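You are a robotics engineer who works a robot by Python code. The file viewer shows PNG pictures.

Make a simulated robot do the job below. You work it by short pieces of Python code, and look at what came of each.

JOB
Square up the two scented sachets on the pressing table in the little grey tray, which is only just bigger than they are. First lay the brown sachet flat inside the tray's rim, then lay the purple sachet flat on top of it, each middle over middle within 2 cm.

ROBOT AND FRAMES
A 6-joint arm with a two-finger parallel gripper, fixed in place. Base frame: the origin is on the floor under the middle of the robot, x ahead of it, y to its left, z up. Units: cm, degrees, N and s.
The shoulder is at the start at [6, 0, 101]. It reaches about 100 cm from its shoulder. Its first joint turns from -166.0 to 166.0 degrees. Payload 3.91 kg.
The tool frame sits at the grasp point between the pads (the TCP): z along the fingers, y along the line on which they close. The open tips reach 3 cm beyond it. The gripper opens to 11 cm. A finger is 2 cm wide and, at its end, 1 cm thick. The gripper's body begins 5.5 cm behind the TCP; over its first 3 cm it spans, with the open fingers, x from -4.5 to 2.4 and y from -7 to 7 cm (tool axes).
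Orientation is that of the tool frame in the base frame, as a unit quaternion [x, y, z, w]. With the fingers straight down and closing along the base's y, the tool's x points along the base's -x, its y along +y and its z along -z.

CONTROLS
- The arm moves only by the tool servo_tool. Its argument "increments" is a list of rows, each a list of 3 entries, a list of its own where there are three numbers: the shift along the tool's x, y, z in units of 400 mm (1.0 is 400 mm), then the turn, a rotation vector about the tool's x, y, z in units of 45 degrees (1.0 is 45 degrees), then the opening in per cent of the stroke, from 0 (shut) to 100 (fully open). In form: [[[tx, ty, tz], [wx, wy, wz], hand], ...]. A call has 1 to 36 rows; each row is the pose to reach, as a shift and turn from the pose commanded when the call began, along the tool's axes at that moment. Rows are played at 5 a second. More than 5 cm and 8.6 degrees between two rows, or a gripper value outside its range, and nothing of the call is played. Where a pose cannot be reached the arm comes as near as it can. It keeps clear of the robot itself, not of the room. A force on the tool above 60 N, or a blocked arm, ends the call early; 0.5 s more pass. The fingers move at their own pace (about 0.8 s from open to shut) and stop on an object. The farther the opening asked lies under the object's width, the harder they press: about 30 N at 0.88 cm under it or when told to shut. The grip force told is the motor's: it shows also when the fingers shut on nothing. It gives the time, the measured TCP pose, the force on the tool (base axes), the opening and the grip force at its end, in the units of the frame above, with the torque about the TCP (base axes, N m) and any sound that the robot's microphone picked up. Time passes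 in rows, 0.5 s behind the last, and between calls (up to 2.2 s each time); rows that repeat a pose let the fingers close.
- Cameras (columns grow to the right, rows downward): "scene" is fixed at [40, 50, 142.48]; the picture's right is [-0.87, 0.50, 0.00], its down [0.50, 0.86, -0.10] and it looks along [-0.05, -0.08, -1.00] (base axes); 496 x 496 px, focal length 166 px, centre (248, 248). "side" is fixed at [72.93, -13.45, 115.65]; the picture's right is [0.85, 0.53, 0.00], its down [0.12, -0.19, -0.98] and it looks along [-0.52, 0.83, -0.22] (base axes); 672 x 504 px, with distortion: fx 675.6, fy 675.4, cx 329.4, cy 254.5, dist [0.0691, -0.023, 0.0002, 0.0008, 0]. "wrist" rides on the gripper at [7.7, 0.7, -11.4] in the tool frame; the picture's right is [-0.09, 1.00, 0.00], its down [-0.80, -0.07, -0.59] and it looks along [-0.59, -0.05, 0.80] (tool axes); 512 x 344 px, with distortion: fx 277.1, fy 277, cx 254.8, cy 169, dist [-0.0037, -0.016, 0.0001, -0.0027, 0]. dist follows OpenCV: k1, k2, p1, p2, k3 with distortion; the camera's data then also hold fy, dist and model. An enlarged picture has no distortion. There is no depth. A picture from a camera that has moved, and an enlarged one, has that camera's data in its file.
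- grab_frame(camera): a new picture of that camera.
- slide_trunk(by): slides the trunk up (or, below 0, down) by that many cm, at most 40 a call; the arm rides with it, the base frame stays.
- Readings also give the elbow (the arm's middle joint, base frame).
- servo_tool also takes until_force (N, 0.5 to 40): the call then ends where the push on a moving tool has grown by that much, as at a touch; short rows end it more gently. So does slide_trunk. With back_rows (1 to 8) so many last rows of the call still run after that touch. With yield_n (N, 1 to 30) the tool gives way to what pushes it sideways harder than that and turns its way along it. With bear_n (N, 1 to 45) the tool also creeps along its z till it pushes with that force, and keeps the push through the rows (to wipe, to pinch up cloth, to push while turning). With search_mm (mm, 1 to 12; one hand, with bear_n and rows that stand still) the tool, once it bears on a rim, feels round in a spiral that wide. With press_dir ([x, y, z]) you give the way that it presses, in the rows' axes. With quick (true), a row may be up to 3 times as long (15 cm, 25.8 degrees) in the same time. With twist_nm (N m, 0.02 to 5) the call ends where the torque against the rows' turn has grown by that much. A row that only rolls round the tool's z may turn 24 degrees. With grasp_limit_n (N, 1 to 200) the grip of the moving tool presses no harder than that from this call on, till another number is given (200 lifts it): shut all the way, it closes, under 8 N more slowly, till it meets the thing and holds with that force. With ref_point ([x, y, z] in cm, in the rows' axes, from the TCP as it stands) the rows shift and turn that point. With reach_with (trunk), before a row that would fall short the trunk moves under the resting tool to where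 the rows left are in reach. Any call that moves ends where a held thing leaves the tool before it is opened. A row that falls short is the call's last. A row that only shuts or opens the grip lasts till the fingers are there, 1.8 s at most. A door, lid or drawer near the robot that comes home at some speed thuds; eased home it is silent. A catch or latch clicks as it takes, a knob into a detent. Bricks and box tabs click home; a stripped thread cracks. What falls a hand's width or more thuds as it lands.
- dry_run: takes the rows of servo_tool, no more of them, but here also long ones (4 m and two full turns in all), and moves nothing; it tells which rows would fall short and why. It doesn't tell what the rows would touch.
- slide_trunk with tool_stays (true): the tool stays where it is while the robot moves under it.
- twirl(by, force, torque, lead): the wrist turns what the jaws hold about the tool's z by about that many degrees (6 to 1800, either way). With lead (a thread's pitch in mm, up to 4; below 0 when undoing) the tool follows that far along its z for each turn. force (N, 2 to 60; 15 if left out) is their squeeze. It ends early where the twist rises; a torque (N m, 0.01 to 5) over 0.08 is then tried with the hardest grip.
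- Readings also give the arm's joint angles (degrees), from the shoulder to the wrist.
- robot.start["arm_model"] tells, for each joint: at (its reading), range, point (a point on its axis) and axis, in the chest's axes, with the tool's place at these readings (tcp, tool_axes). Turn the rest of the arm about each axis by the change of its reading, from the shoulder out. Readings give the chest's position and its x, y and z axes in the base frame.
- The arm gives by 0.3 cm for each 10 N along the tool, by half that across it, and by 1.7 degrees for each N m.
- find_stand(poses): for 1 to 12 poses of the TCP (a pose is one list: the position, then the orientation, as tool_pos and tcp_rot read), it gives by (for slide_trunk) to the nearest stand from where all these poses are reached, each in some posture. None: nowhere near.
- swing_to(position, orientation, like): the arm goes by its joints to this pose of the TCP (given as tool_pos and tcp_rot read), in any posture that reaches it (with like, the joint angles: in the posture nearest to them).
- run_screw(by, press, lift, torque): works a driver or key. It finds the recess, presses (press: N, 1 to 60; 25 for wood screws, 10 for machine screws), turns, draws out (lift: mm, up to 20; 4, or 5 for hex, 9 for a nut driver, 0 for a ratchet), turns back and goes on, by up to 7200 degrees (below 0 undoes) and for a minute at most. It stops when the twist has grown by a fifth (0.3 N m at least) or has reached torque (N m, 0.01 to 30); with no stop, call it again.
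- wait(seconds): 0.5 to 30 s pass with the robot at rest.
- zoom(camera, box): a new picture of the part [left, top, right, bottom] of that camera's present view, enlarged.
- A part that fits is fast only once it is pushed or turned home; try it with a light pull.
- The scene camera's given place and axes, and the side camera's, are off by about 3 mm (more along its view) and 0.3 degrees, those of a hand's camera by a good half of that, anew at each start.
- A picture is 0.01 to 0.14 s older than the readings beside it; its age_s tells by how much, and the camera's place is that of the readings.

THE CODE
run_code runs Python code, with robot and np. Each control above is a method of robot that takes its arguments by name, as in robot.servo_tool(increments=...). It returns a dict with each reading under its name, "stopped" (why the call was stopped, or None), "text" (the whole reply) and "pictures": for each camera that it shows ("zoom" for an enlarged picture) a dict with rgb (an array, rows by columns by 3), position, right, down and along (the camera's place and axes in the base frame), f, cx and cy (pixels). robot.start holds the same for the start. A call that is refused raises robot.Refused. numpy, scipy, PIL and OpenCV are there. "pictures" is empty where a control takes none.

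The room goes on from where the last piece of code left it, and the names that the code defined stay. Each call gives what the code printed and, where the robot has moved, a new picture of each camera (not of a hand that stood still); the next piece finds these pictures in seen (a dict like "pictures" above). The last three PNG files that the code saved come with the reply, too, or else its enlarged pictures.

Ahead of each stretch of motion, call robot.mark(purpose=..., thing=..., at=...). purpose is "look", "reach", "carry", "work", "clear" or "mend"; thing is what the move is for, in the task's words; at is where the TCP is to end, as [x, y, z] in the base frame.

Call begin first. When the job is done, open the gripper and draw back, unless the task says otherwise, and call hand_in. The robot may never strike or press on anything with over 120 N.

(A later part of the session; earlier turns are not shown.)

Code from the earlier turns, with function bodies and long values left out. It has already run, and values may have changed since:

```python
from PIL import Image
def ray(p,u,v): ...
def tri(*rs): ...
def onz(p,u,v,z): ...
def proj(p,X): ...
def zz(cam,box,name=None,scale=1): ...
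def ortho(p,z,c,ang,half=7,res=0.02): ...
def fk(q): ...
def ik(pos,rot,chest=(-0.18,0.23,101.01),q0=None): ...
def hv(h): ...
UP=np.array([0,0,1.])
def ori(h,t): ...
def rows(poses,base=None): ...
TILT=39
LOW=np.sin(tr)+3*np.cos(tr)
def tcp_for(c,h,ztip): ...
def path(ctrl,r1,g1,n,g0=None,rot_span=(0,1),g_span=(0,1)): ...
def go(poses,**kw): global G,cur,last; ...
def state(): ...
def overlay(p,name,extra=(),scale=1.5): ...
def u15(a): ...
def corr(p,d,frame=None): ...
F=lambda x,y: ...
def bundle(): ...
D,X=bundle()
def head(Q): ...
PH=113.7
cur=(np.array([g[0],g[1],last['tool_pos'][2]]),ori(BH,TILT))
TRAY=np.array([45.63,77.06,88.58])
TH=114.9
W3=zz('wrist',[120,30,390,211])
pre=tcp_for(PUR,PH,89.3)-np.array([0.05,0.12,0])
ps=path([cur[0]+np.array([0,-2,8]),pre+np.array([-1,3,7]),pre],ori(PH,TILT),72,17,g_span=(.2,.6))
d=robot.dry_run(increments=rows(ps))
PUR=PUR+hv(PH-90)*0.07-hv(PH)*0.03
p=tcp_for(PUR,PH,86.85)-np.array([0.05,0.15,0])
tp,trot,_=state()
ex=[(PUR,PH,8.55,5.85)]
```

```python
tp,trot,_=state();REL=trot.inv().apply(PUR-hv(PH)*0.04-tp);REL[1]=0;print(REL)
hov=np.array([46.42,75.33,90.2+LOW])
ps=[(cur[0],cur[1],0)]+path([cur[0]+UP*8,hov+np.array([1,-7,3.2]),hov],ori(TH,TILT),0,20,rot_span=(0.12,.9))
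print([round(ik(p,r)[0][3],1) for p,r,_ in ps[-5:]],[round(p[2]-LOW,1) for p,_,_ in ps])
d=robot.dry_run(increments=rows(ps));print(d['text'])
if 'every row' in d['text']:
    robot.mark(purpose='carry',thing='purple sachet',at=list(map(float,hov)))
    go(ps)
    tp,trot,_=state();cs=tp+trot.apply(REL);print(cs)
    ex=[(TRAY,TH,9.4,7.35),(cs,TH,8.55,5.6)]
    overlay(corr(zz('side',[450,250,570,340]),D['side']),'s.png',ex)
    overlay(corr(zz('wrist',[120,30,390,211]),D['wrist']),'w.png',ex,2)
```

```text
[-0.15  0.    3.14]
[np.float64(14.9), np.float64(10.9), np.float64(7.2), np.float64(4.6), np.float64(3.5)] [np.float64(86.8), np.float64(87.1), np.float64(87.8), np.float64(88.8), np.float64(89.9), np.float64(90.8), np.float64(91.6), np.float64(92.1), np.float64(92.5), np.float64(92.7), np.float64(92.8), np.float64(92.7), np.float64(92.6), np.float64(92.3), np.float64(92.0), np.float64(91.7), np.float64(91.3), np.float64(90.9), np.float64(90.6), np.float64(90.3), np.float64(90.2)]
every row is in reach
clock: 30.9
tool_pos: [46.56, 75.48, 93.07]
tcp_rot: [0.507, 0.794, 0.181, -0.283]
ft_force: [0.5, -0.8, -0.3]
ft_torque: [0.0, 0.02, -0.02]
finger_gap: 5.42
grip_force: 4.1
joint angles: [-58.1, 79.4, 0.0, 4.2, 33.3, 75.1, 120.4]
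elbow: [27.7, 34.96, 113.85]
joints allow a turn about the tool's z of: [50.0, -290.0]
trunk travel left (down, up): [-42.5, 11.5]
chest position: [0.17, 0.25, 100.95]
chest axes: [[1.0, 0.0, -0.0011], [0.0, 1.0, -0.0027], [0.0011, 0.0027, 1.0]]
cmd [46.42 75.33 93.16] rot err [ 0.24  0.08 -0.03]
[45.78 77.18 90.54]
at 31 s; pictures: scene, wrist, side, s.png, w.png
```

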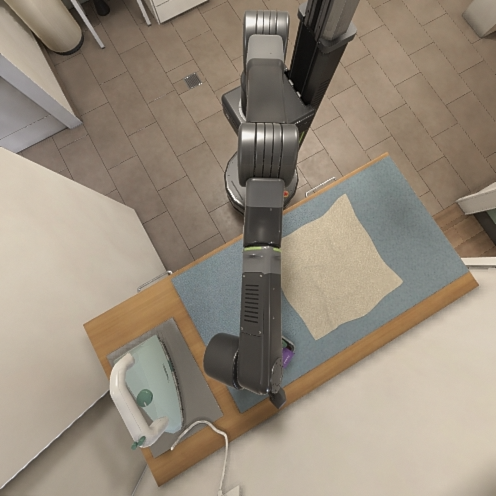

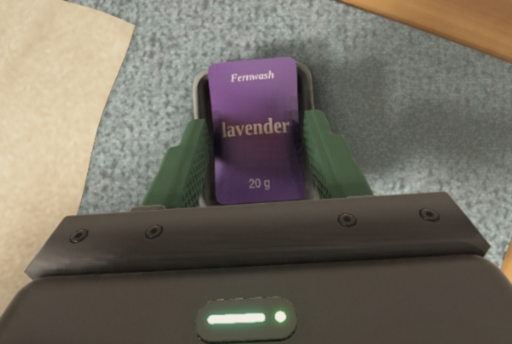

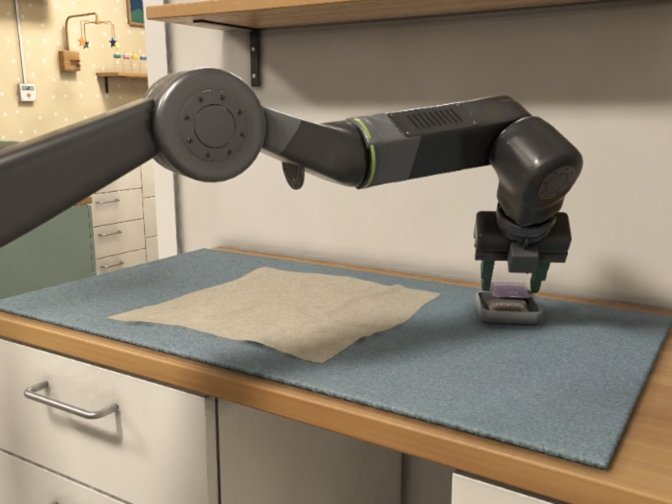

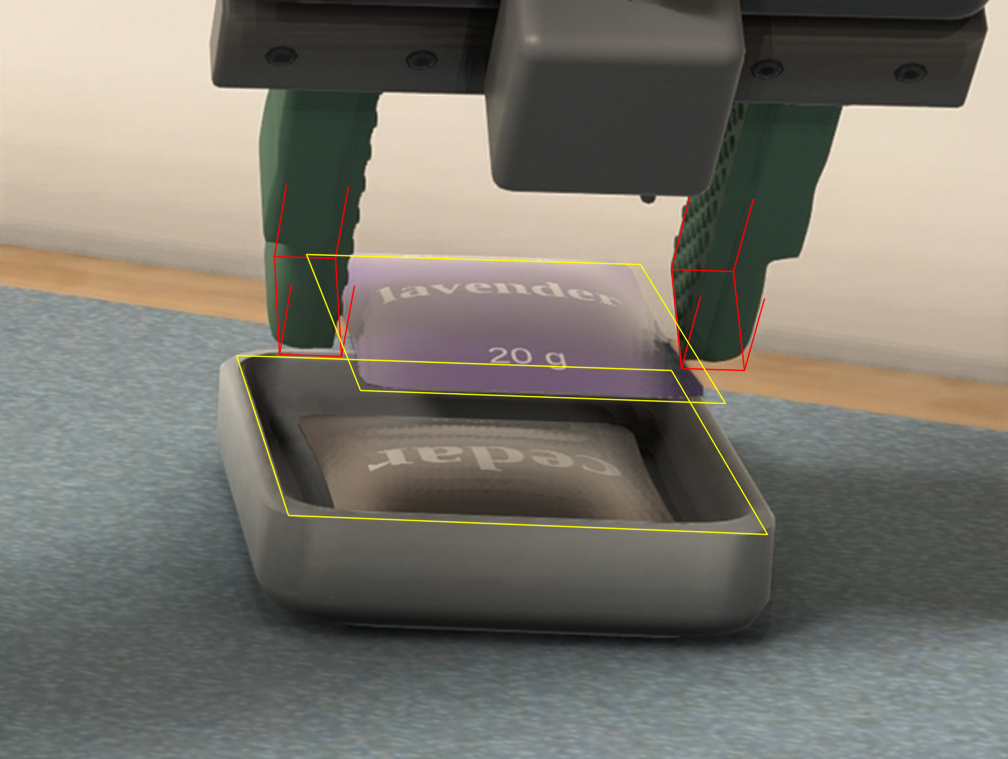

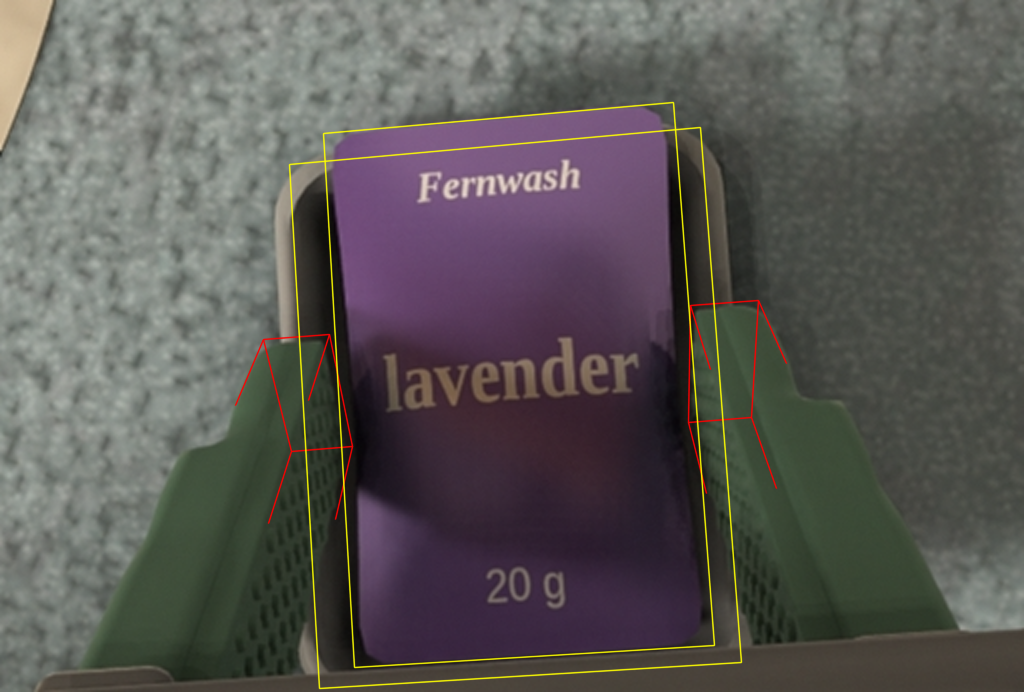

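```python
p=np.array([46.41,75.33,88.64+LOW])
robot.mark(purpose='carry',thing='purple sachet',at=list(map(float,p)))
go(path([p+UP*.8,p],cur[1],0,7),until_force=2)
tp,trot,_=state();cs=tp+trot.apply(REL);print(cs,tp[2]-LOW)
ex=[(TRAY,TH,9.4,7.35)]
overlay(corr(zz('side',[455,265,565,340]),D['side']),'s.png',ex)
overlay(corr(zz('wrist',[120,30,390,211]),D['wrist']),'w.png',ex,2)
```

```text
clock: 32.7
tool_pos: [46.58, 75.42, 91.63]
tcp_rot: [0.506, 0.795, 0.181, -0.283]
ft_force: [0.8, 1.1, 0.8]
ft_torque: [-0.01, -0.03, -0.01]
finger_gap: 5.42
grip_force: 4.6
joint angles: [-58.1, 80.3, 0.0, 4.7, 33.5, 73.8, 119.6]
elbow: [27.97, 35.34, 113.44]
joints allow a turn about the tool's z of: [50.0, -290.0]
trunk travel left (down, up): [-42.5, 11.5]
chest position: [0.17, 0.24, 100.95]
chest axes: [[1.0, 0.0, -0.0011], [0.0, 1.0, -0.0026], [0.0011, 0.0026, 1.0]]
cmd [46.41 75.33 91.6 ] rot err [0.25 0.03 0.12]
[45.79 77.11 89.1 ] 88.66924172457925
at 33 s; pictures: scene, wrist, side, s.png, w.png
```

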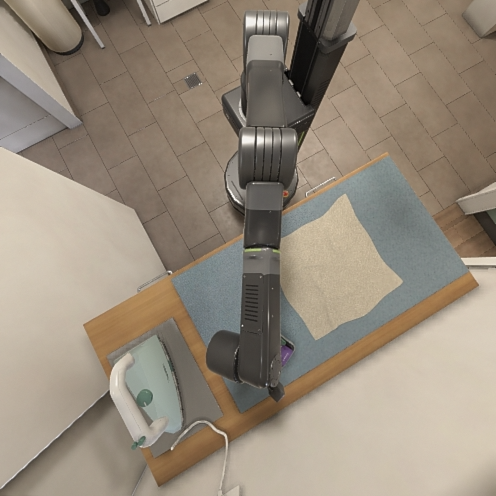

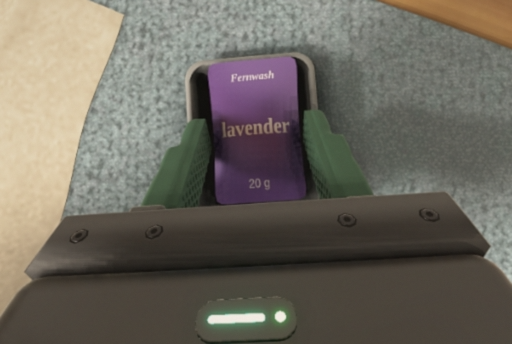

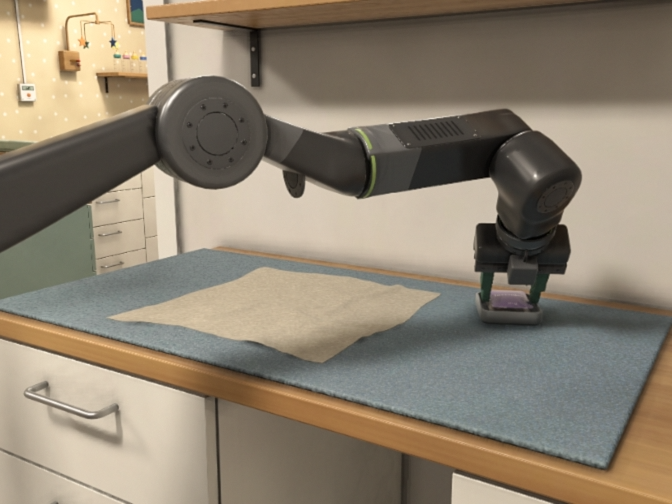

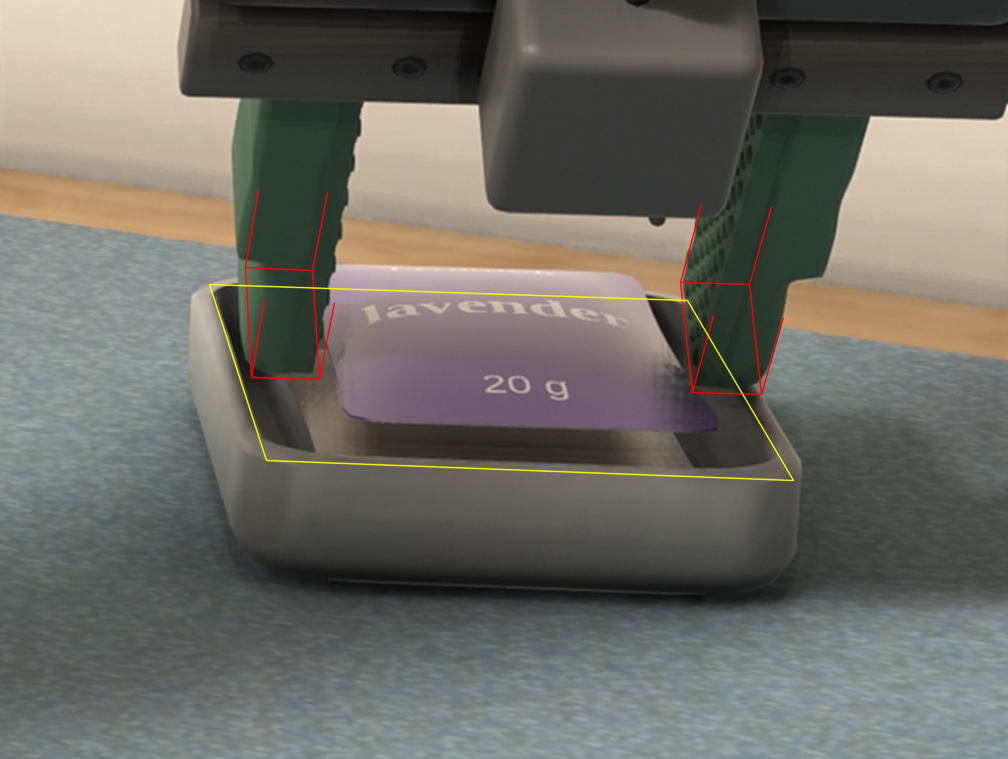

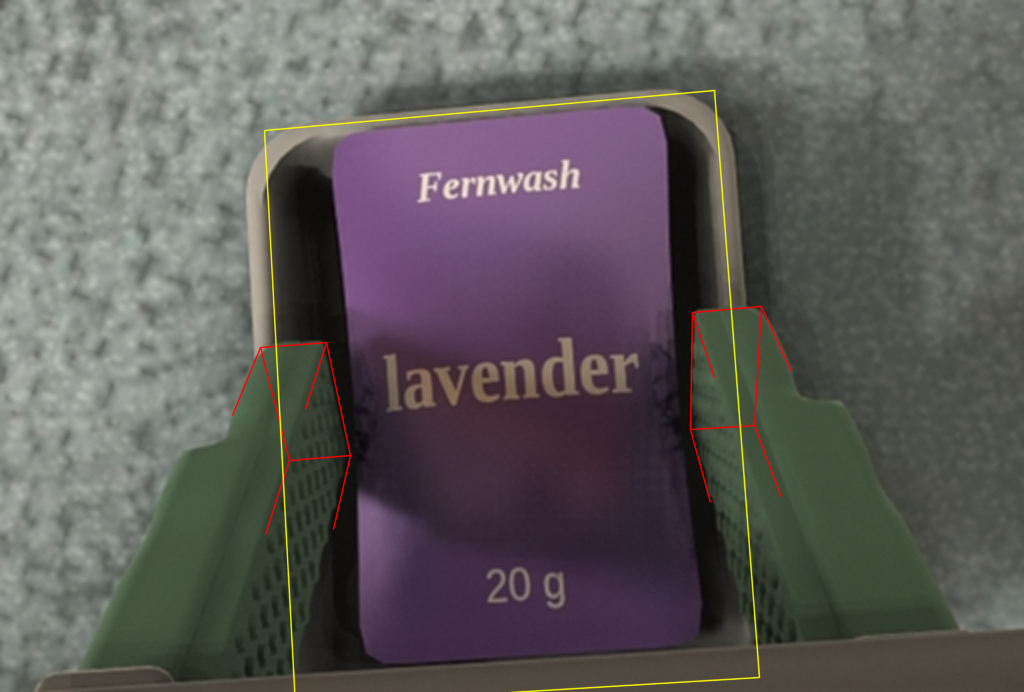

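```python
p=cur[0]+UP*0.08
robot.mark(purpose='clear',thing='purple sachet',at=list(map(float,p)))
go([(p,cur[1],53),(p,cur[1],58),(p,cur[1],64)])
overlay(corr(zz('side',[455,265,565,340]),D['side']),'s.png',ex)
overlay(corr(zz('wrist',[120,30,390,211]),D['wrist']),'w.png',ex+[(TRAY+UP*.15,TH,8.55,5.85)],2)
```

```text
clock: 33.6
tool_pos: [46.41, 75.49, 91.84]
tcp_rot: [0.507, 0.795, 0.178, -0.283]
ft_force: [-0.2, 0.9, 1.0]
mean force: [-0.31, -0.13, 0.12]
ft_torque: [0.0, 0.04, 0.0]
finger_gap: 7.0
grip_force: 0.1
joint angles: [-58.2, 80.2, 0.0, 4.6, 33.5, 74.1, 119.8]
elbow: [27.97, 35.34, 113.44]
joints allow a turn about the tool's z of: [50.0, -290.0]
trunk travel left (down, up): [-42.5, 11.5]
chest position: [0.17, 0.23, 100.95]
chest axes: [[1.0, 0.0, -0.0011], [0.0, 1.0, -0.0025], [0.0011, 0.0025, 1.0]]
cmd [46.41 75.33 91.68] rot err [-0.05  0.22  0.13]
at 34 s; pictures: scene, wrist, side, s.png, w.png
```

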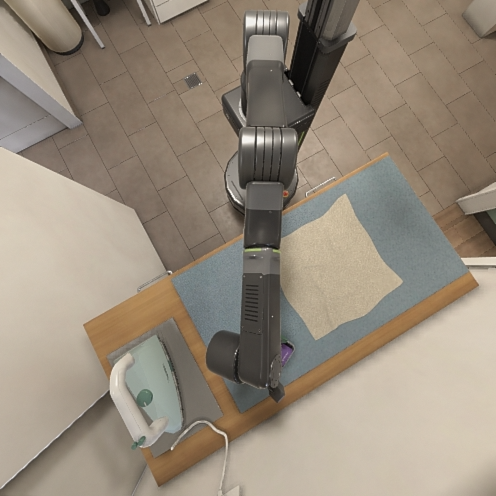

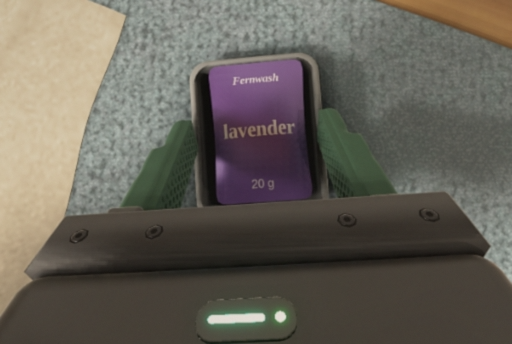

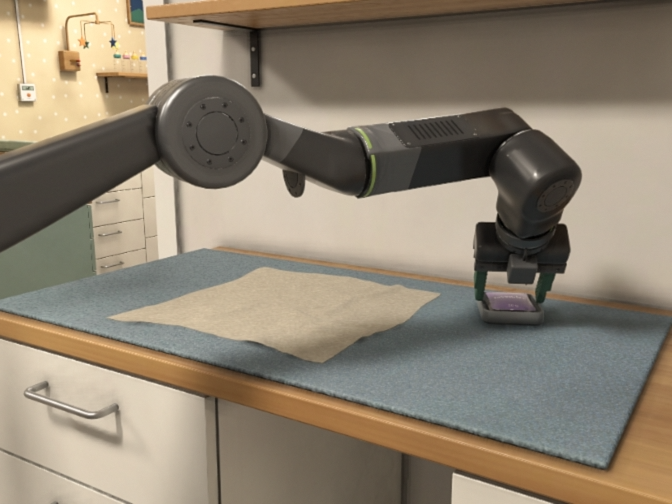

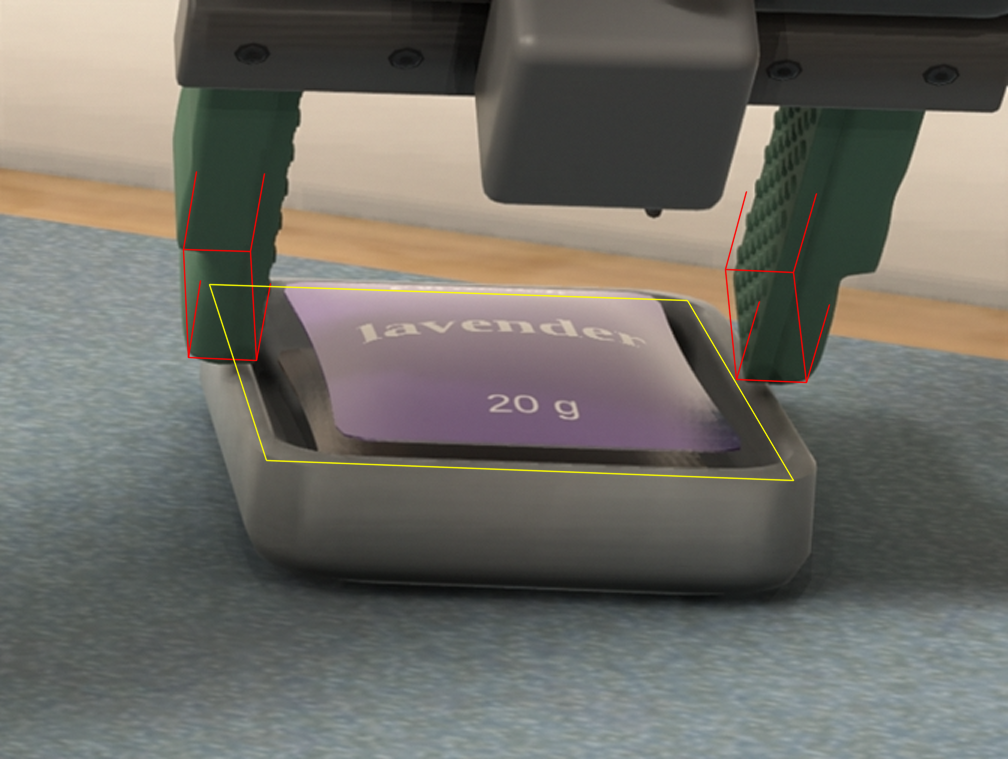

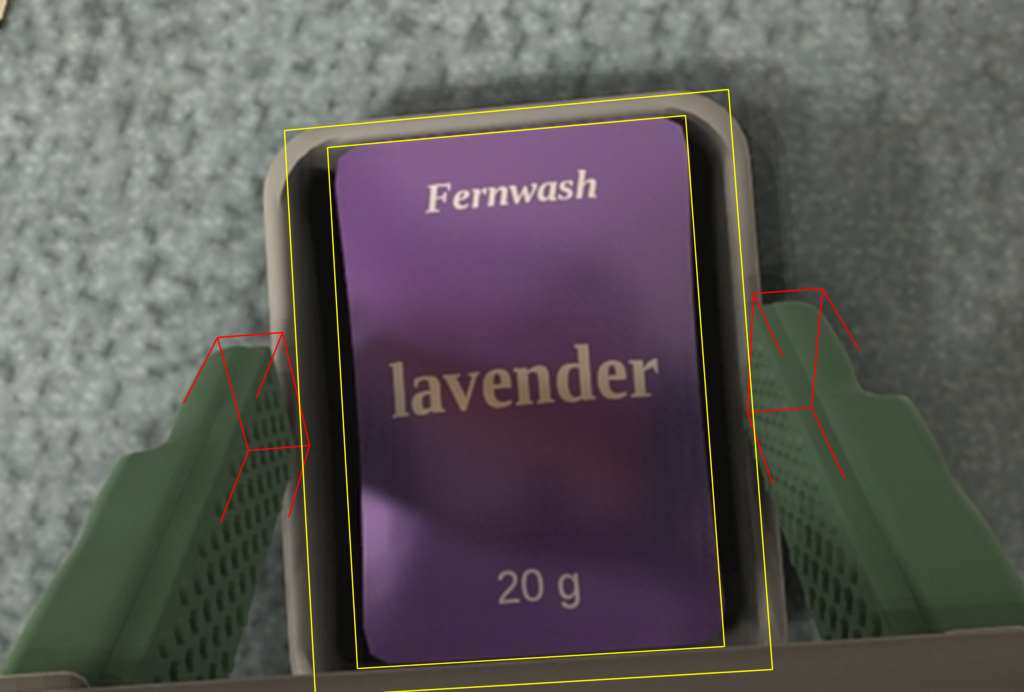

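```python
end=np.array([46.,56.,103.])
ps=path([cur[0]+np.array([-0.5,-2,7]),end],cur[1],100,13,g_span=(.2,.8))
d=robot.dry_run(increments=rows(ps));print(d['text'])
if 'every row' in d['text']:
    robot.mark(purpose='clear',thing='purple sachet',at=list(map(float,end)))
    go(ps)
    C5=corr(zz('scene',[240,310,315,385]),D['scene']);S5=corr(zz('side',[455,270,565,345],'s.png',1.4),D['side'])
    Image.fromarray(np.hstack([ortho(C5,88.7,TRAY,TH-90),ortho(S5,88.7,TRAY,TH-90)])).save('c.png')
```

```text
every row is in reach
clock: 36.6
tool_pos: [46.3, 56.16, 103.1]
tcp_rot: [0.506, 0.794, 0.181, -0.283]
ft_force: [-0.4, 0.0, -0.5]
ft_torque: [-0.01, -0.01, 0.0]
finger_gap: 10.84
grip_force: 0.0
joint angles: [-48.7, 48.5, 0.0, 49.7, 38.5, 68.6, 103.4]
elbow: [24.87, 21.89, 133.44]
joints allow a turn about the tool's z of: [60.0, -270.0]
trunk travel left (down, up): [-42.5, 11.5]
chest position: [0.08, 0.17, 101.03]
chest axes: [[1.0, 0.0, -0.001], [0.0, 1.0, -0.0017], [0.001, 0.0017, 1.0]]
cmd [ 46.  56. 103.] rot err [0.27 0.06 0.06]
at 37 s; pictures: scene, wrist, side, s.png, c.png
```

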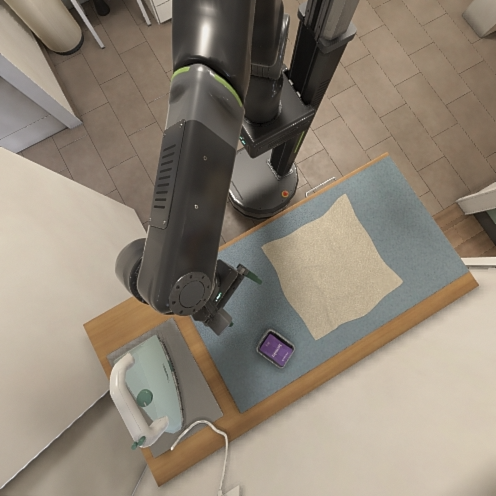

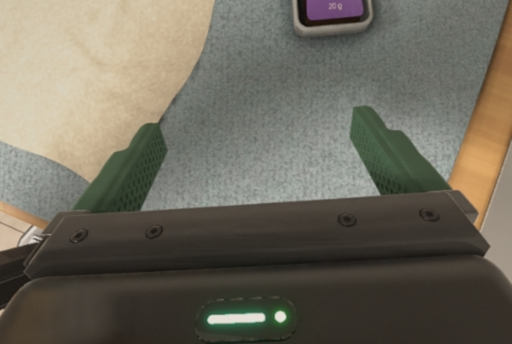

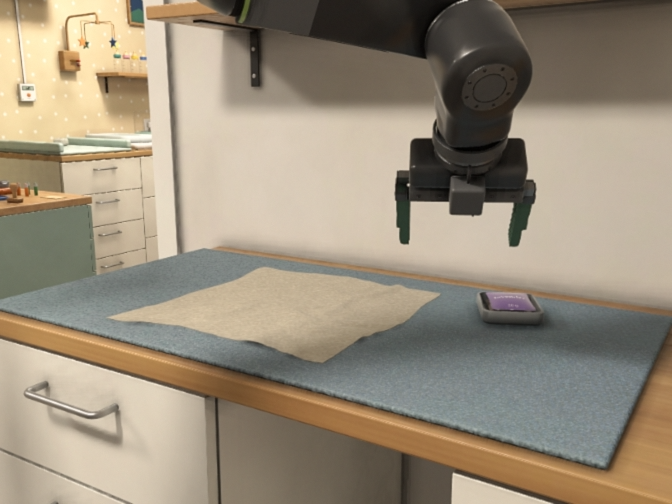

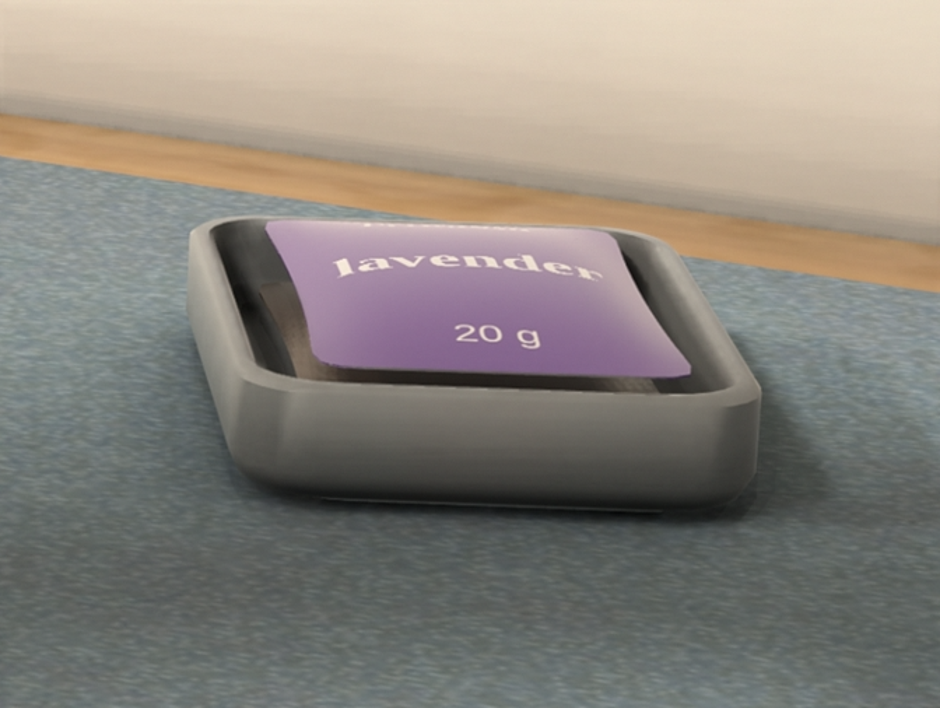

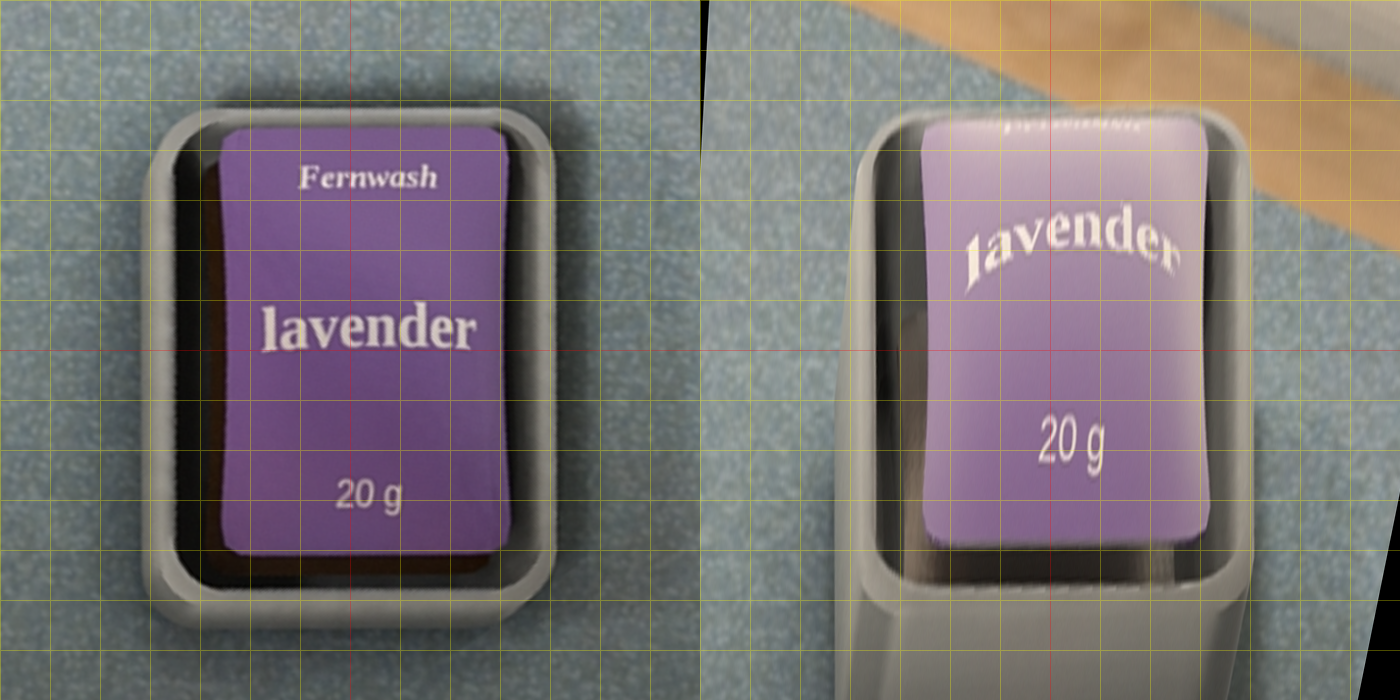

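Request:
hand_in()

```text
Handed in.
```

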